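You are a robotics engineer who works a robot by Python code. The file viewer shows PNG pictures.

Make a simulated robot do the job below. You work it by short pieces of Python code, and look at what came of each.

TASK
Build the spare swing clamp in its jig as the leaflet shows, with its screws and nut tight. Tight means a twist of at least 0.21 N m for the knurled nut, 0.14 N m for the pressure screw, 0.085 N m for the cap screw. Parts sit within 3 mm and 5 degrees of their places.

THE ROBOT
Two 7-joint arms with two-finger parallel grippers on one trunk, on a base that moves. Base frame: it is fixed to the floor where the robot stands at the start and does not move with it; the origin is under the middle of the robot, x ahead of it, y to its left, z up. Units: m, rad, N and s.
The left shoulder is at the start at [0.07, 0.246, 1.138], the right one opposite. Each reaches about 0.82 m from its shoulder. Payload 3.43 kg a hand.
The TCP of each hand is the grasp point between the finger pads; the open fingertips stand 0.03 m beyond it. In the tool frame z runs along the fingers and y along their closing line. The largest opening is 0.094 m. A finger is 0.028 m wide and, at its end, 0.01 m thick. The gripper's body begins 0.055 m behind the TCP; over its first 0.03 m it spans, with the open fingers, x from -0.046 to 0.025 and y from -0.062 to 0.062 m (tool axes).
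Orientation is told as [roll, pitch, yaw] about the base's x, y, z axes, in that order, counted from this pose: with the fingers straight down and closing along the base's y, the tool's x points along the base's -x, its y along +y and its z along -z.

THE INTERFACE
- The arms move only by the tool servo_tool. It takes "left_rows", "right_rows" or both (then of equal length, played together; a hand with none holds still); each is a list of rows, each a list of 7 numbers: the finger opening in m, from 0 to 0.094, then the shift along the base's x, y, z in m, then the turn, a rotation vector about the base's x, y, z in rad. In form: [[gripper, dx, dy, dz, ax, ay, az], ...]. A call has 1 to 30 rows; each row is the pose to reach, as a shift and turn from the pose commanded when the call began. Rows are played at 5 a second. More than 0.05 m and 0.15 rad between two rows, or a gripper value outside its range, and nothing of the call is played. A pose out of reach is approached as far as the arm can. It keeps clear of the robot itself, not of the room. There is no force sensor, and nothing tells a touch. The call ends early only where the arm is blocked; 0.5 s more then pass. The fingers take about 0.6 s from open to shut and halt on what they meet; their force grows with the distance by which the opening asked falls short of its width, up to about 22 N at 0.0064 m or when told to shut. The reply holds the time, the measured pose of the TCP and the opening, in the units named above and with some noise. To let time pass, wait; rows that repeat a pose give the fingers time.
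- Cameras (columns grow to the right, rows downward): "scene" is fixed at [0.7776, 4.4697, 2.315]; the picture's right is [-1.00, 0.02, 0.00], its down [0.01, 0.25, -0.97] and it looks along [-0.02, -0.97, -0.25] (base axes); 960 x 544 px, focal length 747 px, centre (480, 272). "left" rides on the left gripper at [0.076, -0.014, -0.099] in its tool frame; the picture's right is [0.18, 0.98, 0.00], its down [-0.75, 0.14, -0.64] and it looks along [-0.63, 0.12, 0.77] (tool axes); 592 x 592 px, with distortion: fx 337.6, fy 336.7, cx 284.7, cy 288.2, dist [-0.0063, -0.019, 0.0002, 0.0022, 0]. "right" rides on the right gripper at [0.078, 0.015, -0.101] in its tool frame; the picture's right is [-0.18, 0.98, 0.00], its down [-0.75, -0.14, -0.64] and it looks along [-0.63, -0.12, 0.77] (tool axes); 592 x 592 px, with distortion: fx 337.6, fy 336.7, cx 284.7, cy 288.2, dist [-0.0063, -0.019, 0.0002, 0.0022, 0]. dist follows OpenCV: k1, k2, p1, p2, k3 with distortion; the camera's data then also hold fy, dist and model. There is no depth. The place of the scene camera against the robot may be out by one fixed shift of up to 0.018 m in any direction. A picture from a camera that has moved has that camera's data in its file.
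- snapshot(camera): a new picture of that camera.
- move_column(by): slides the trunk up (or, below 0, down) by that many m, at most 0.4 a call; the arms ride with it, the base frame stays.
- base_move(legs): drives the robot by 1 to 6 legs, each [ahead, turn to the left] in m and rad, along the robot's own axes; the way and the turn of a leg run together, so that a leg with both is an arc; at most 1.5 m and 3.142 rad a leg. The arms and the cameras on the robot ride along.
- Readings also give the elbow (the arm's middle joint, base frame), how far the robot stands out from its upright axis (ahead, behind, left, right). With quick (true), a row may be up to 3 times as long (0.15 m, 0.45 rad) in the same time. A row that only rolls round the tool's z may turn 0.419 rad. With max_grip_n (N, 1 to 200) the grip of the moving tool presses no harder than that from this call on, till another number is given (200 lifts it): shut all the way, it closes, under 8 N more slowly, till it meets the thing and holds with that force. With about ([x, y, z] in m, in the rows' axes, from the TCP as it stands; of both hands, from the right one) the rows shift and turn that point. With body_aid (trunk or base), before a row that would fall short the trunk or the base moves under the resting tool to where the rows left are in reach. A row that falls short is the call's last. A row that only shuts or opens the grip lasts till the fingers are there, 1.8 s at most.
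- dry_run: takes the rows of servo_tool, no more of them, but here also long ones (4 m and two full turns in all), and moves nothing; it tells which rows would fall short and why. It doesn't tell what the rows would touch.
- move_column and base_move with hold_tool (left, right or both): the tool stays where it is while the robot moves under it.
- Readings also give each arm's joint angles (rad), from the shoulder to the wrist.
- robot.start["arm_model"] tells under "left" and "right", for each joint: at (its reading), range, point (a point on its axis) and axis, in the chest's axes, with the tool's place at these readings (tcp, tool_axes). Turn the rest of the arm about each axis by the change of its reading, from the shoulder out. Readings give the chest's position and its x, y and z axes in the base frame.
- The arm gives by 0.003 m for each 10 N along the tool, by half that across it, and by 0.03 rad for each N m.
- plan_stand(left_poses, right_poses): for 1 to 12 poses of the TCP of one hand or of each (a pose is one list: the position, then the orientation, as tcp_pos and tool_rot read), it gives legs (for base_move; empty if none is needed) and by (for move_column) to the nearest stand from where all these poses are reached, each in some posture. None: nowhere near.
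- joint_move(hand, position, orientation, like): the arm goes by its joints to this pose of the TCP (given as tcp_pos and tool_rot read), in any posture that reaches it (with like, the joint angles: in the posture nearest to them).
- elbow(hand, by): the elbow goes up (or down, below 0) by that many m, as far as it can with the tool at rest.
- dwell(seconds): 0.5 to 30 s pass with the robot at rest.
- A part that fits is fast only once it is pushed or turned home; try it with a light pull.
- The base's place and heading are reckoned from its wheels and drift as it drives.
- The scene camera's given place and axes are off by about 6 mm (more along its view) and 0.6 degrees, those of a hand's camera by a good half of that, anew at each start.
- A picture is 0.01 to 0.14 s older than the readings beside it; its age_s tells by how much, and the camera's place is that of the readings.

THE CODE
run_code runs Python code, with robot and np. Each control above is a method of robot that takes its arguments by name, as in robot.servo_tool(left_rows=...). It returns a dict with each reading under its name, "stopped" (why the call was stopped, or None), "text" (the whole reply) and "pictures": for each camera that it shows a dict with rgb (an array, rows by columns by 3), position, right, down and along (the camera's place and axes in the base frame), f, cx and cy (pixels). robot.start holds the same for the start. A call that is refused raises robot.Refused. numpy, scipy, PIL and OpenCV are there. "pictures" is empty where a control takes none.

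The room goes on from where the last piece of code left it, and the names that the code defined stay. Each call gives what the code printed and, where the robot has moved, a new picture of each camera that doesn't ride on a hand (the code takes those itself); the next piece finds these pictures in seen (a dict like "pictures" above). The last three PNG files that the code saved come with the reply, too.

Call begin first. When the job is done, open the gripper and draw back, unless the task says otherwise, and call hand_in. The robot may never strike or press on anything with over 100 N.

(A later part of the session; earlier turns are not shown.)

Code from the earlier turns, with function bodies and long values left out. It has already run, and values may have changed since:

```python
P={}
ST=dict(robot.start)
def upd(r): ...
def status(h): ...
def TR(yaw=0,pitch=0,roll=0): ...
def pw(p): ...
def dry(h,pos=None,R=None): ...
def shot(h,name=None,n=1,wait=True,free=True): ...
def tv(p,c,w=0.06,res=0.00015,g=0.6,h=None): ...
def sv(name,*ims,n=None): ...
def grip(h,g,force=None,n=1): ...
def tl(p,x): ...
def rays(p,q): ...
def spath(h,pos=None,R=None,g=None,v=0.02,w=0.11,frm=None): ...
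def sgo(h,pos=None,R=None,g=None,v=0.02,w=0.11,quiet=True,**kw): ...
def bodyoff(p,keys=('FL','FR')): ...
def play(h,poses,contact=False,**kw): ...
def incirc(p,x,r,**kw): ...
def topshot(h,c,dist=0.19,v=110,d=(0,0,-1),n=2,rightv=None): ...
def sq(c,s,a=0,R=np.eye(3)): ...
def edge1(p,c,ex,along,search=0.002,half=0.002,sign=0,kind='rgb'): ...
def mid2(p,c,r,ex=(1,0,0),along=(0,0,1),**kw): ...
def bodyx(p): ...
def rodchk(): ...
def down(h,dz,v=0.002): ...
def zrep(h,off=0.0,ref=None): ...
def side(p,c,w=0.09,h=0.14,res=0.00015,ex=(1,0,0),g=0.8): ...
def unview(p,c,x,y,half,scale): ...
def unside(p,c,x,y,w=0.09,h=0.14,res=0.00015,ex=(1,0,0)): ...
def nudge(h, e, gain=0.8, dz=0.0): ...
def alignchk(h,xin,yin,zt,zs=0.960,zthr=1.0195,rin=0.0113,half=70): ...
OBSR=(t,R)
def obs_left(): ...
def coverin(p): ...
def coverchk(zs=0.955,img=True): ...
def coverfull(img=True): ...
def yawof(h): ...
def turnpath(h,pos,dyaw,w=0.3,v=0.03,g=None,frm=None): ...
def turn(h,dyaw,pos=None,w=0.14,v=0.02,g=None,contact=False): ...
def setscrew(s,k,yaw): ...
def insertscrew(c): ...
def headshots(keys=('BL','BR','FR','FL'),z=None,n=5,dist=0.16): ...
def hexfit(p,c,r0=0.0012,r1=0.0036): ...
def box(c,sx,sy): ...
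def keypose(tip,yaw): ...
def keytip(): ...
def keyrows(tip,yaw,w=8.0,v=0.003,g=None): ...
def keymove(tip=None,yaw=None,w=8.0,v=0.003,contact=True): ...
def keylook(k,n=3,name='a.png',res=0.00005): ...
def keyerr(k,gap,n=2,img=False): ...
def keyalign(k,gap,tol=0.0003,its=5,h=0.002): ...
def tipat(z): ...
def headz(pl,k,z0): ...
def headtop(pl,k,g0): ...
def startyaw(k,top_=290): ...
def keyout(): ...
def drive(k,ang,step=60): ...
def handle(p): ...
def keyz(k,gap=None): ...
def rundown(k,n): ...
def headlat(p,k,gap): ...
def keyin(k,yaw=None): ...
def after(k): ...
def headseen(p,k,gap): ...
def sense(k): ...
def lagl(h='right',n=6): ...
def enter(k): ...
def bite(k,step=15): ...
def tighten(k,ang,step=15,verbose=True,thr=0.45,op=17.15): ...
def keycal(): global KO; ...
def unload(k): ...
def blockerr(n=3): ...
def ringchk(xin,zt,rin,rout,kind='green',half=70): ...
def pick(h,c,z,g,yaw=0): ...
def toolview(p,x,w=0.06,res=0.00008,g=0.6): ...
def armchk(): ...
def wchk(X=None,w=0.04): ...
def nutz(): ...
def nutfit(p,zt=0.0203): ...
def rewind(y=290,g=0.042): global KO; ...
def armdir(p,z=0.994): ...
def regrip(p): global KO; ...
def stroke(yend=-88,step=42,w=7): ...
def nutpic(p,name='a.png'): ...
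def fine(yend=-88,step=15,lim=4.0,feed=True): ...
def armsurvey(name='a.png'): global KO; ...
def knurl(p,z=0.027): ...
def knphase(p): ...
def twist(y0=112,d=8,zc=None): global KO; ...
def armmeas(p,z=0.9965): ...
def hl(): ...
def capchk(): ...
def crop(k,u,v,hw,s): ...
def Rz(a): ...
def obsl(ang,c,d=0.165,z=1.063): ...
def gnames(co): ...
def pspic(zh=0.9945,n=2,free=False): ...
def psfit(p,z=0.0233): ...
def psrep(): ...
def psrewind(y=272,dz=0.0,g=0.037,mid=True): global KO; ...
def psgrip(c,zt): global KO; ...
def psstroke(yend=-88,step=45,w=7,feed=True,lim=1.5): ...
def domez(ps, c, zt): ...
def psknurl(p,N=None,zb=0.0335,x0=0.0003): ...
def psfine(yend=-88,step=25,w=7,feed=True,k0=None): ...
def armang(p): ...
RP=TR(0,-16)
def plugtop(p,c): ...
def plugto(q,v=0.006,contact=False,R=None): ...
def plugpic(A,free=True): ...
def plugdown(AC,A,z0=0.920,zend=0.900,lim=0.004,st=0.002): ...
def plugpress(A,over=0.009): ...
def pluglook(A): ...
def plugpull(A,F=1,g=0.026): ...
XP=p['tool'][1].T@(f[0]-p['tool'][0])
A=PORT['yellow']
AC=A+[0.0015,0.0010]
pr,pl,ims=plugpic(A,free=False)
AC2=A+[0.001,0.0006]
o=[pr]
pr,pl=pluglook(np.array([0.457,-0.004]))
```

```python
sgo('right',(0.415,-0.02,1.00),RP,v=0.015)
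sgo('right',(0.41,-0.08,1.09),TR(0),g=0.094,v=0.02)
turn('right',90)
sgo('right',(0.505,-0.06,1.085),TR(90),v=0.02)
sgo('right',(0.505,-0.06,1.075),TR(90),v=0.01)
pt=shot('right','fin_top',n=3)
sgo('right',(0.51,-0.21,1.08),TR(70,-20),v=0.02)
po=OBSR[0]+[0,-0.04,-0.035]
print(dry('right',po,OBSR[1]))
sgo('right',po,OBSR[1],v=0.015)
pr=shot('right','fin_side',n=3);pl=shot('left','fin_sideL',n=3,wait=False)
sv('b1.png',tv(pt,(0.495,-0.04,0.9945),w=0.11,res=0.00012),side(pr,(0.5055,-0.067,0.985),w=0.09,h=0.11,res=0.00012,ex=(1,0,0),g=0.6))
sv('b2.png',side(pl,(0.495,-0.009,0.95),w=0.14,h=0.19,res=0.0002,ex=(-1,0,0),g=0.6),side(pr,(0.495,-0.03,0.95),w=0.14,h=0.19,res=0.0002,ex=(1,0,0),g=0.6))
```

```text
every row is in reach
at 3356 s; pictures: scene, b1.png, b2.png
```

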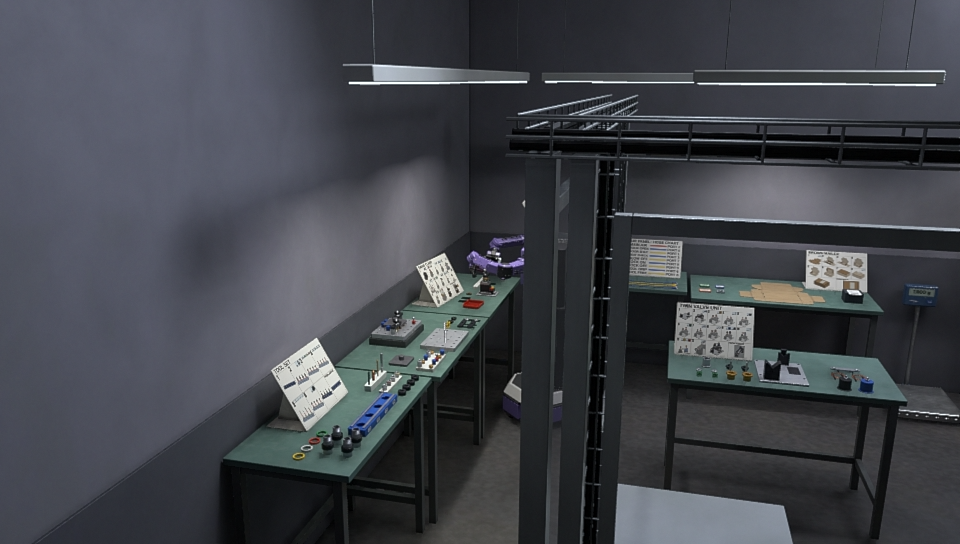

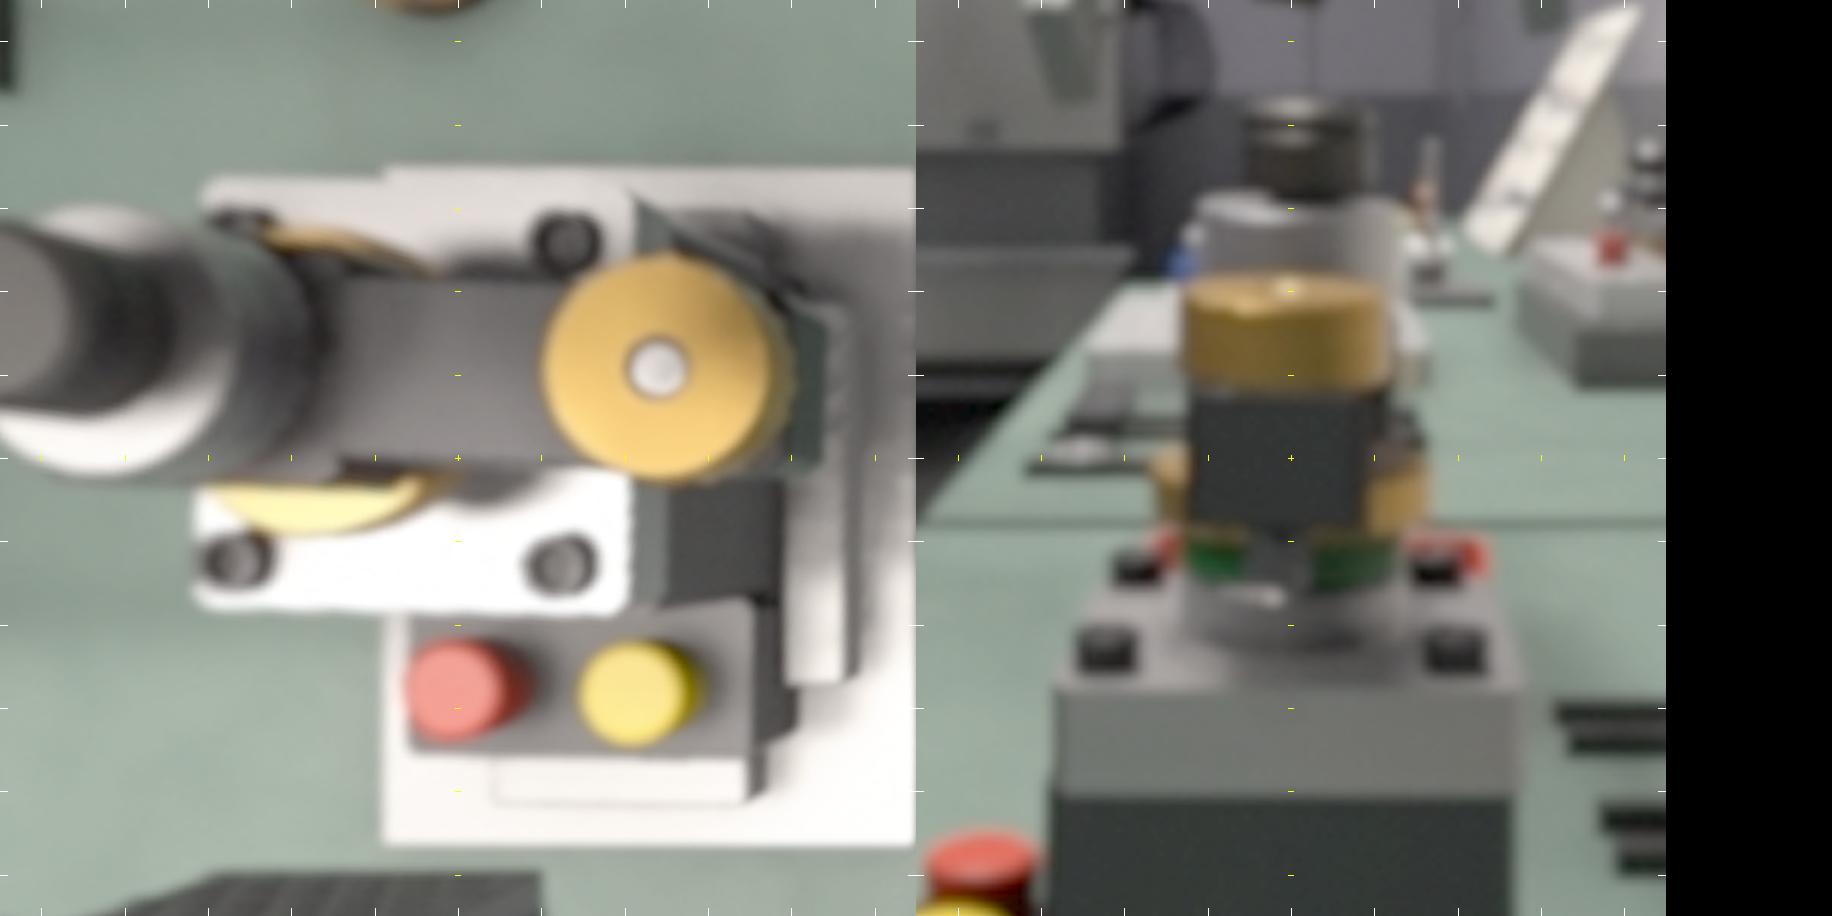

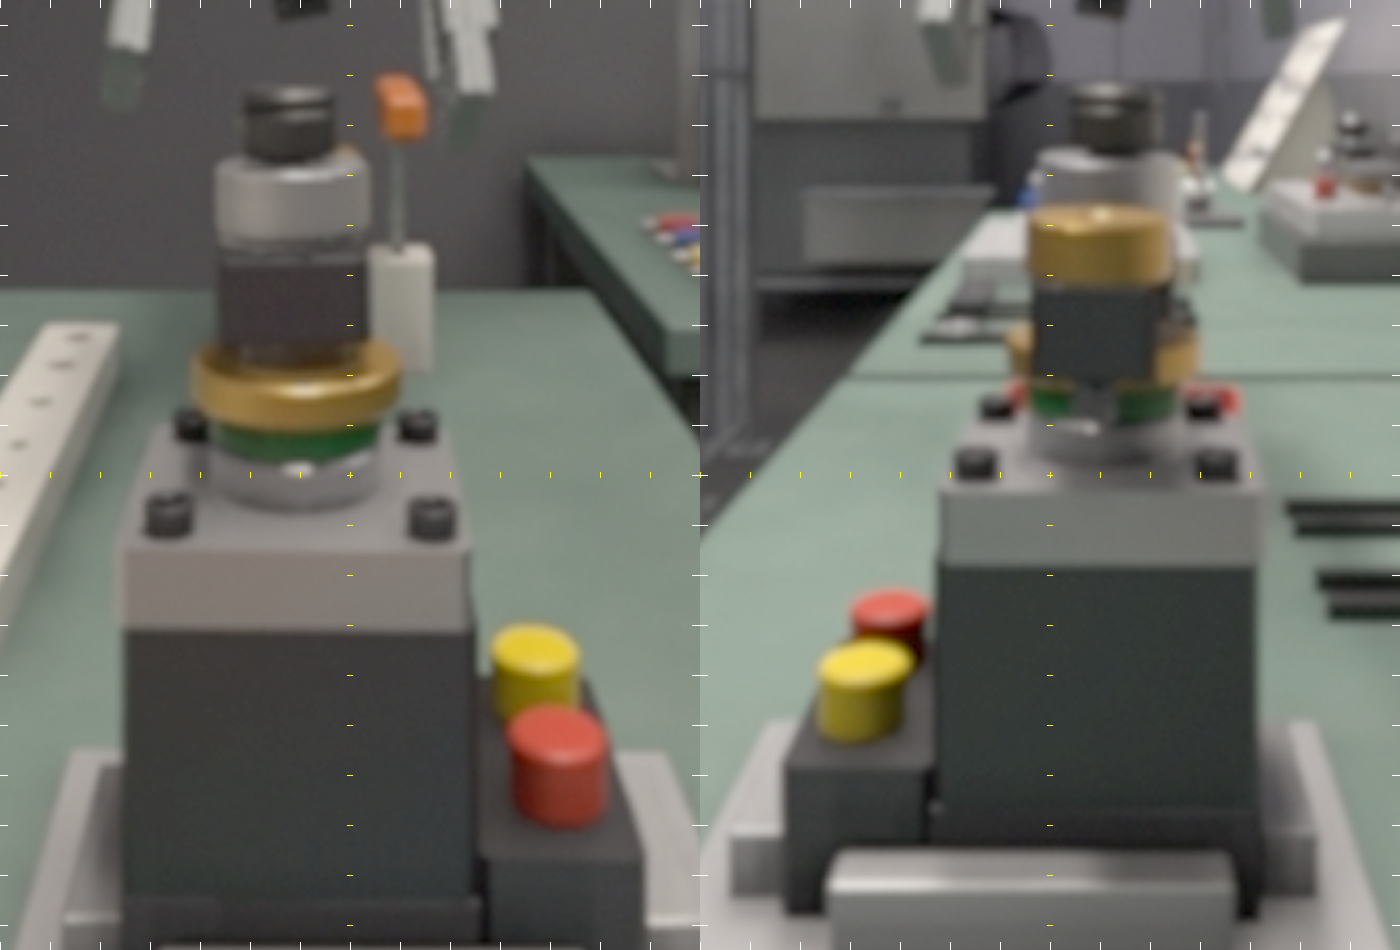

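```python
sgo('right',(0.51,-0.21,1.09),TR(70,-20),v=0.02)
sgo('right',(0.50,-0.26,1.17),TR(0),g=0.094,v=0.025)
sgo('left',(0.5,0.2,1.09),TR(-60,-10),v=0.02)
sgo('left',(0.49,0.24,1.17),TR(0),g=0.094,v=0.025)
status('right');status('left')
pr=shot('right','endR',n=2);pl=shot('left','endL',n=2)
sv('b1.png',pl['rgb'][::-1,::-1].copy(),pr['rgb'][::-1,::-1].copy())
```

```text
right pos [ 0.5001 -0.2609  1.1687] rpy [-0.2 -0.1  0.2] open 0.0934 err mm [ 0.1 -0.9 -1.3] deg [-0.17 -0.11  0.19] q [ 2.51  1.06  1.12  1.97 -0.25 -2.2   1.63] stop None
left pos [0.4907 0.2393 1.1702] rpy [-0.1 -0.1 -0.1] open 0.0938 err mm [ 0.7 -0.7  0.2] deg [-0.06 -0.06 -0.1 ] q [ 2.61  1.04  1.04  2.02 -0.23 -2.15  1.64] stop None
at 3369 s; pictures: scene, b1.png
```

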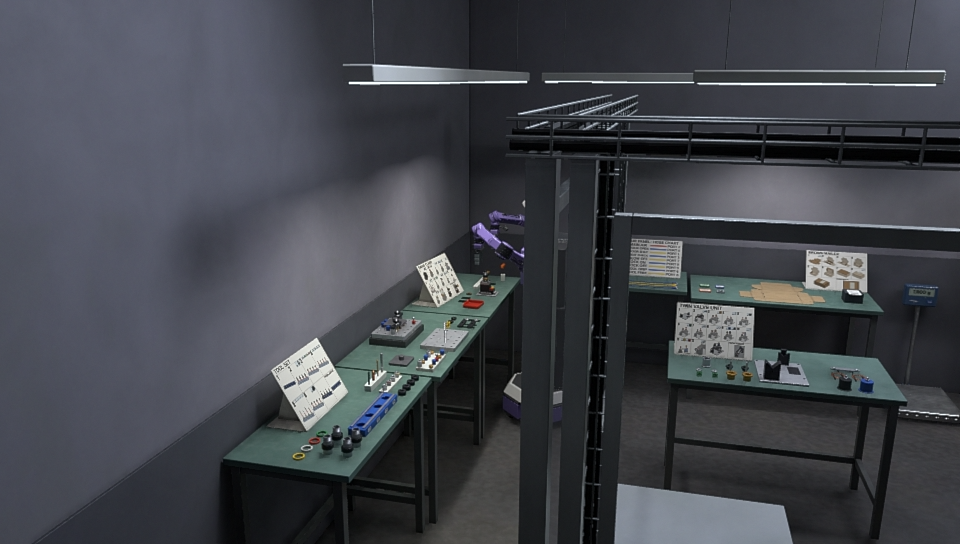

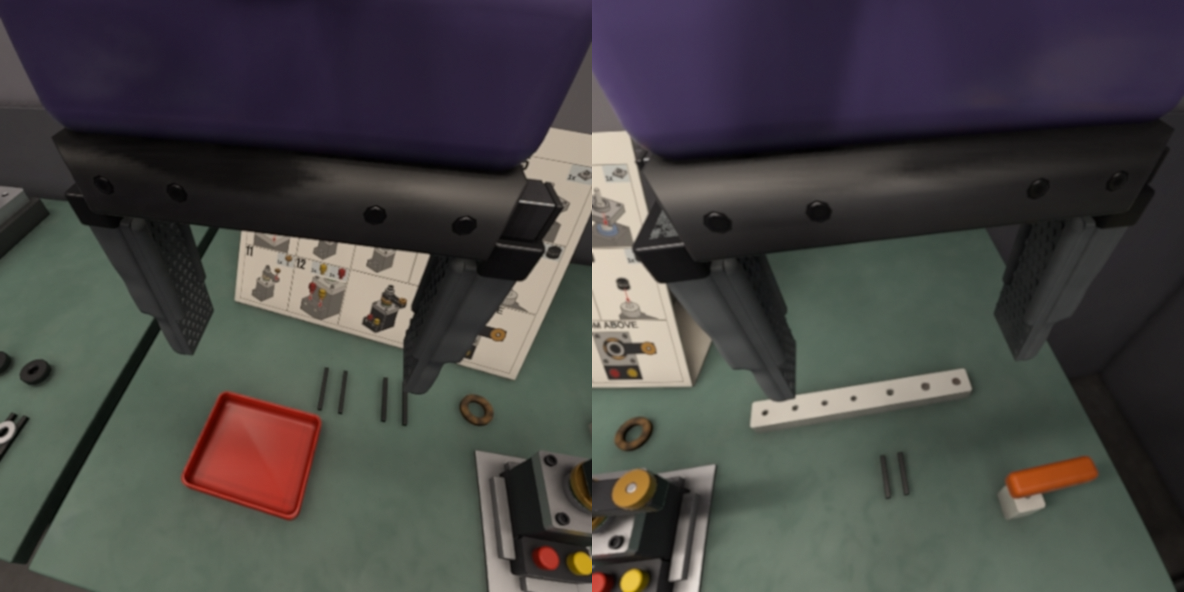

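```python
sv('b1.png',*[P[k]['rgb'][::-1,::-1].copy() for k in ['R1','R2','L1','L2','T0','T1']],n=3)
```

```text
at 3369 s; pictures: b1.png
```

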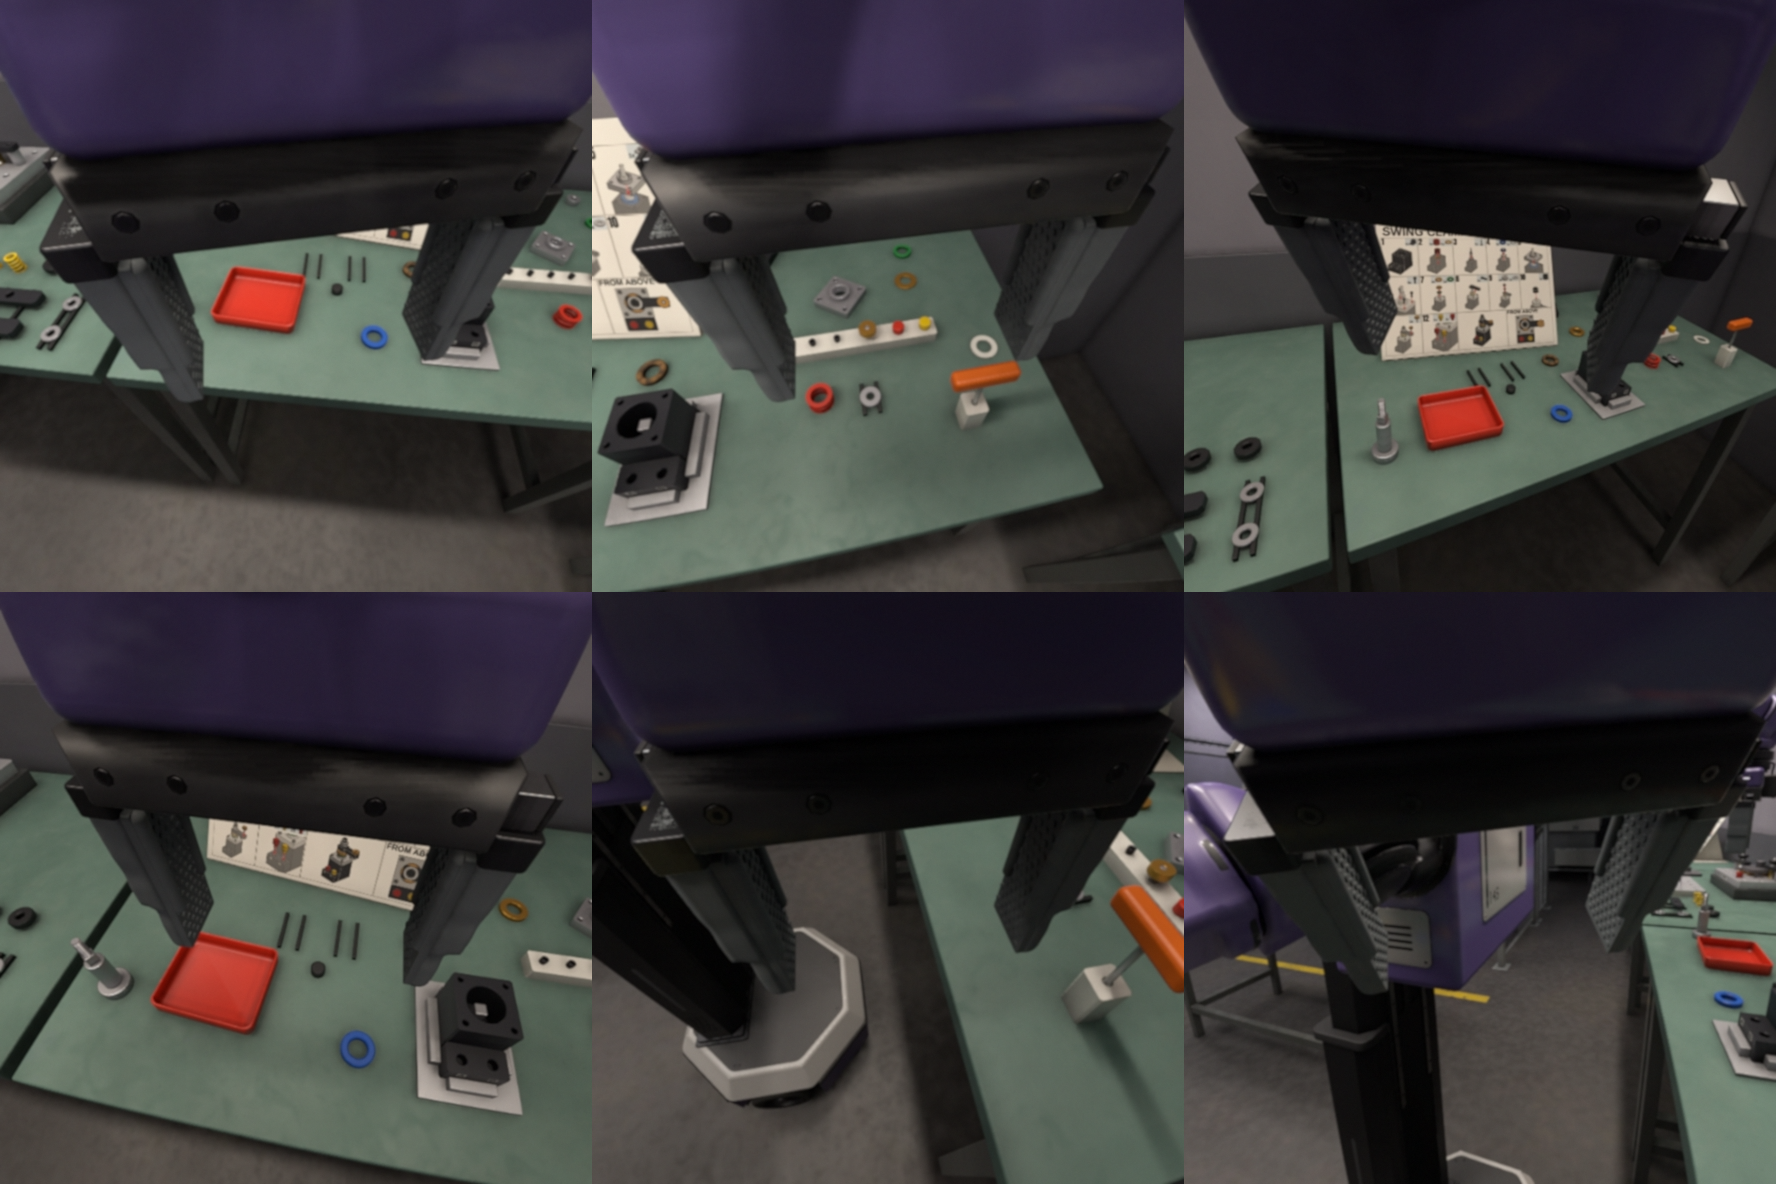

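Request:
hand_in()

```text
Handed in.
```

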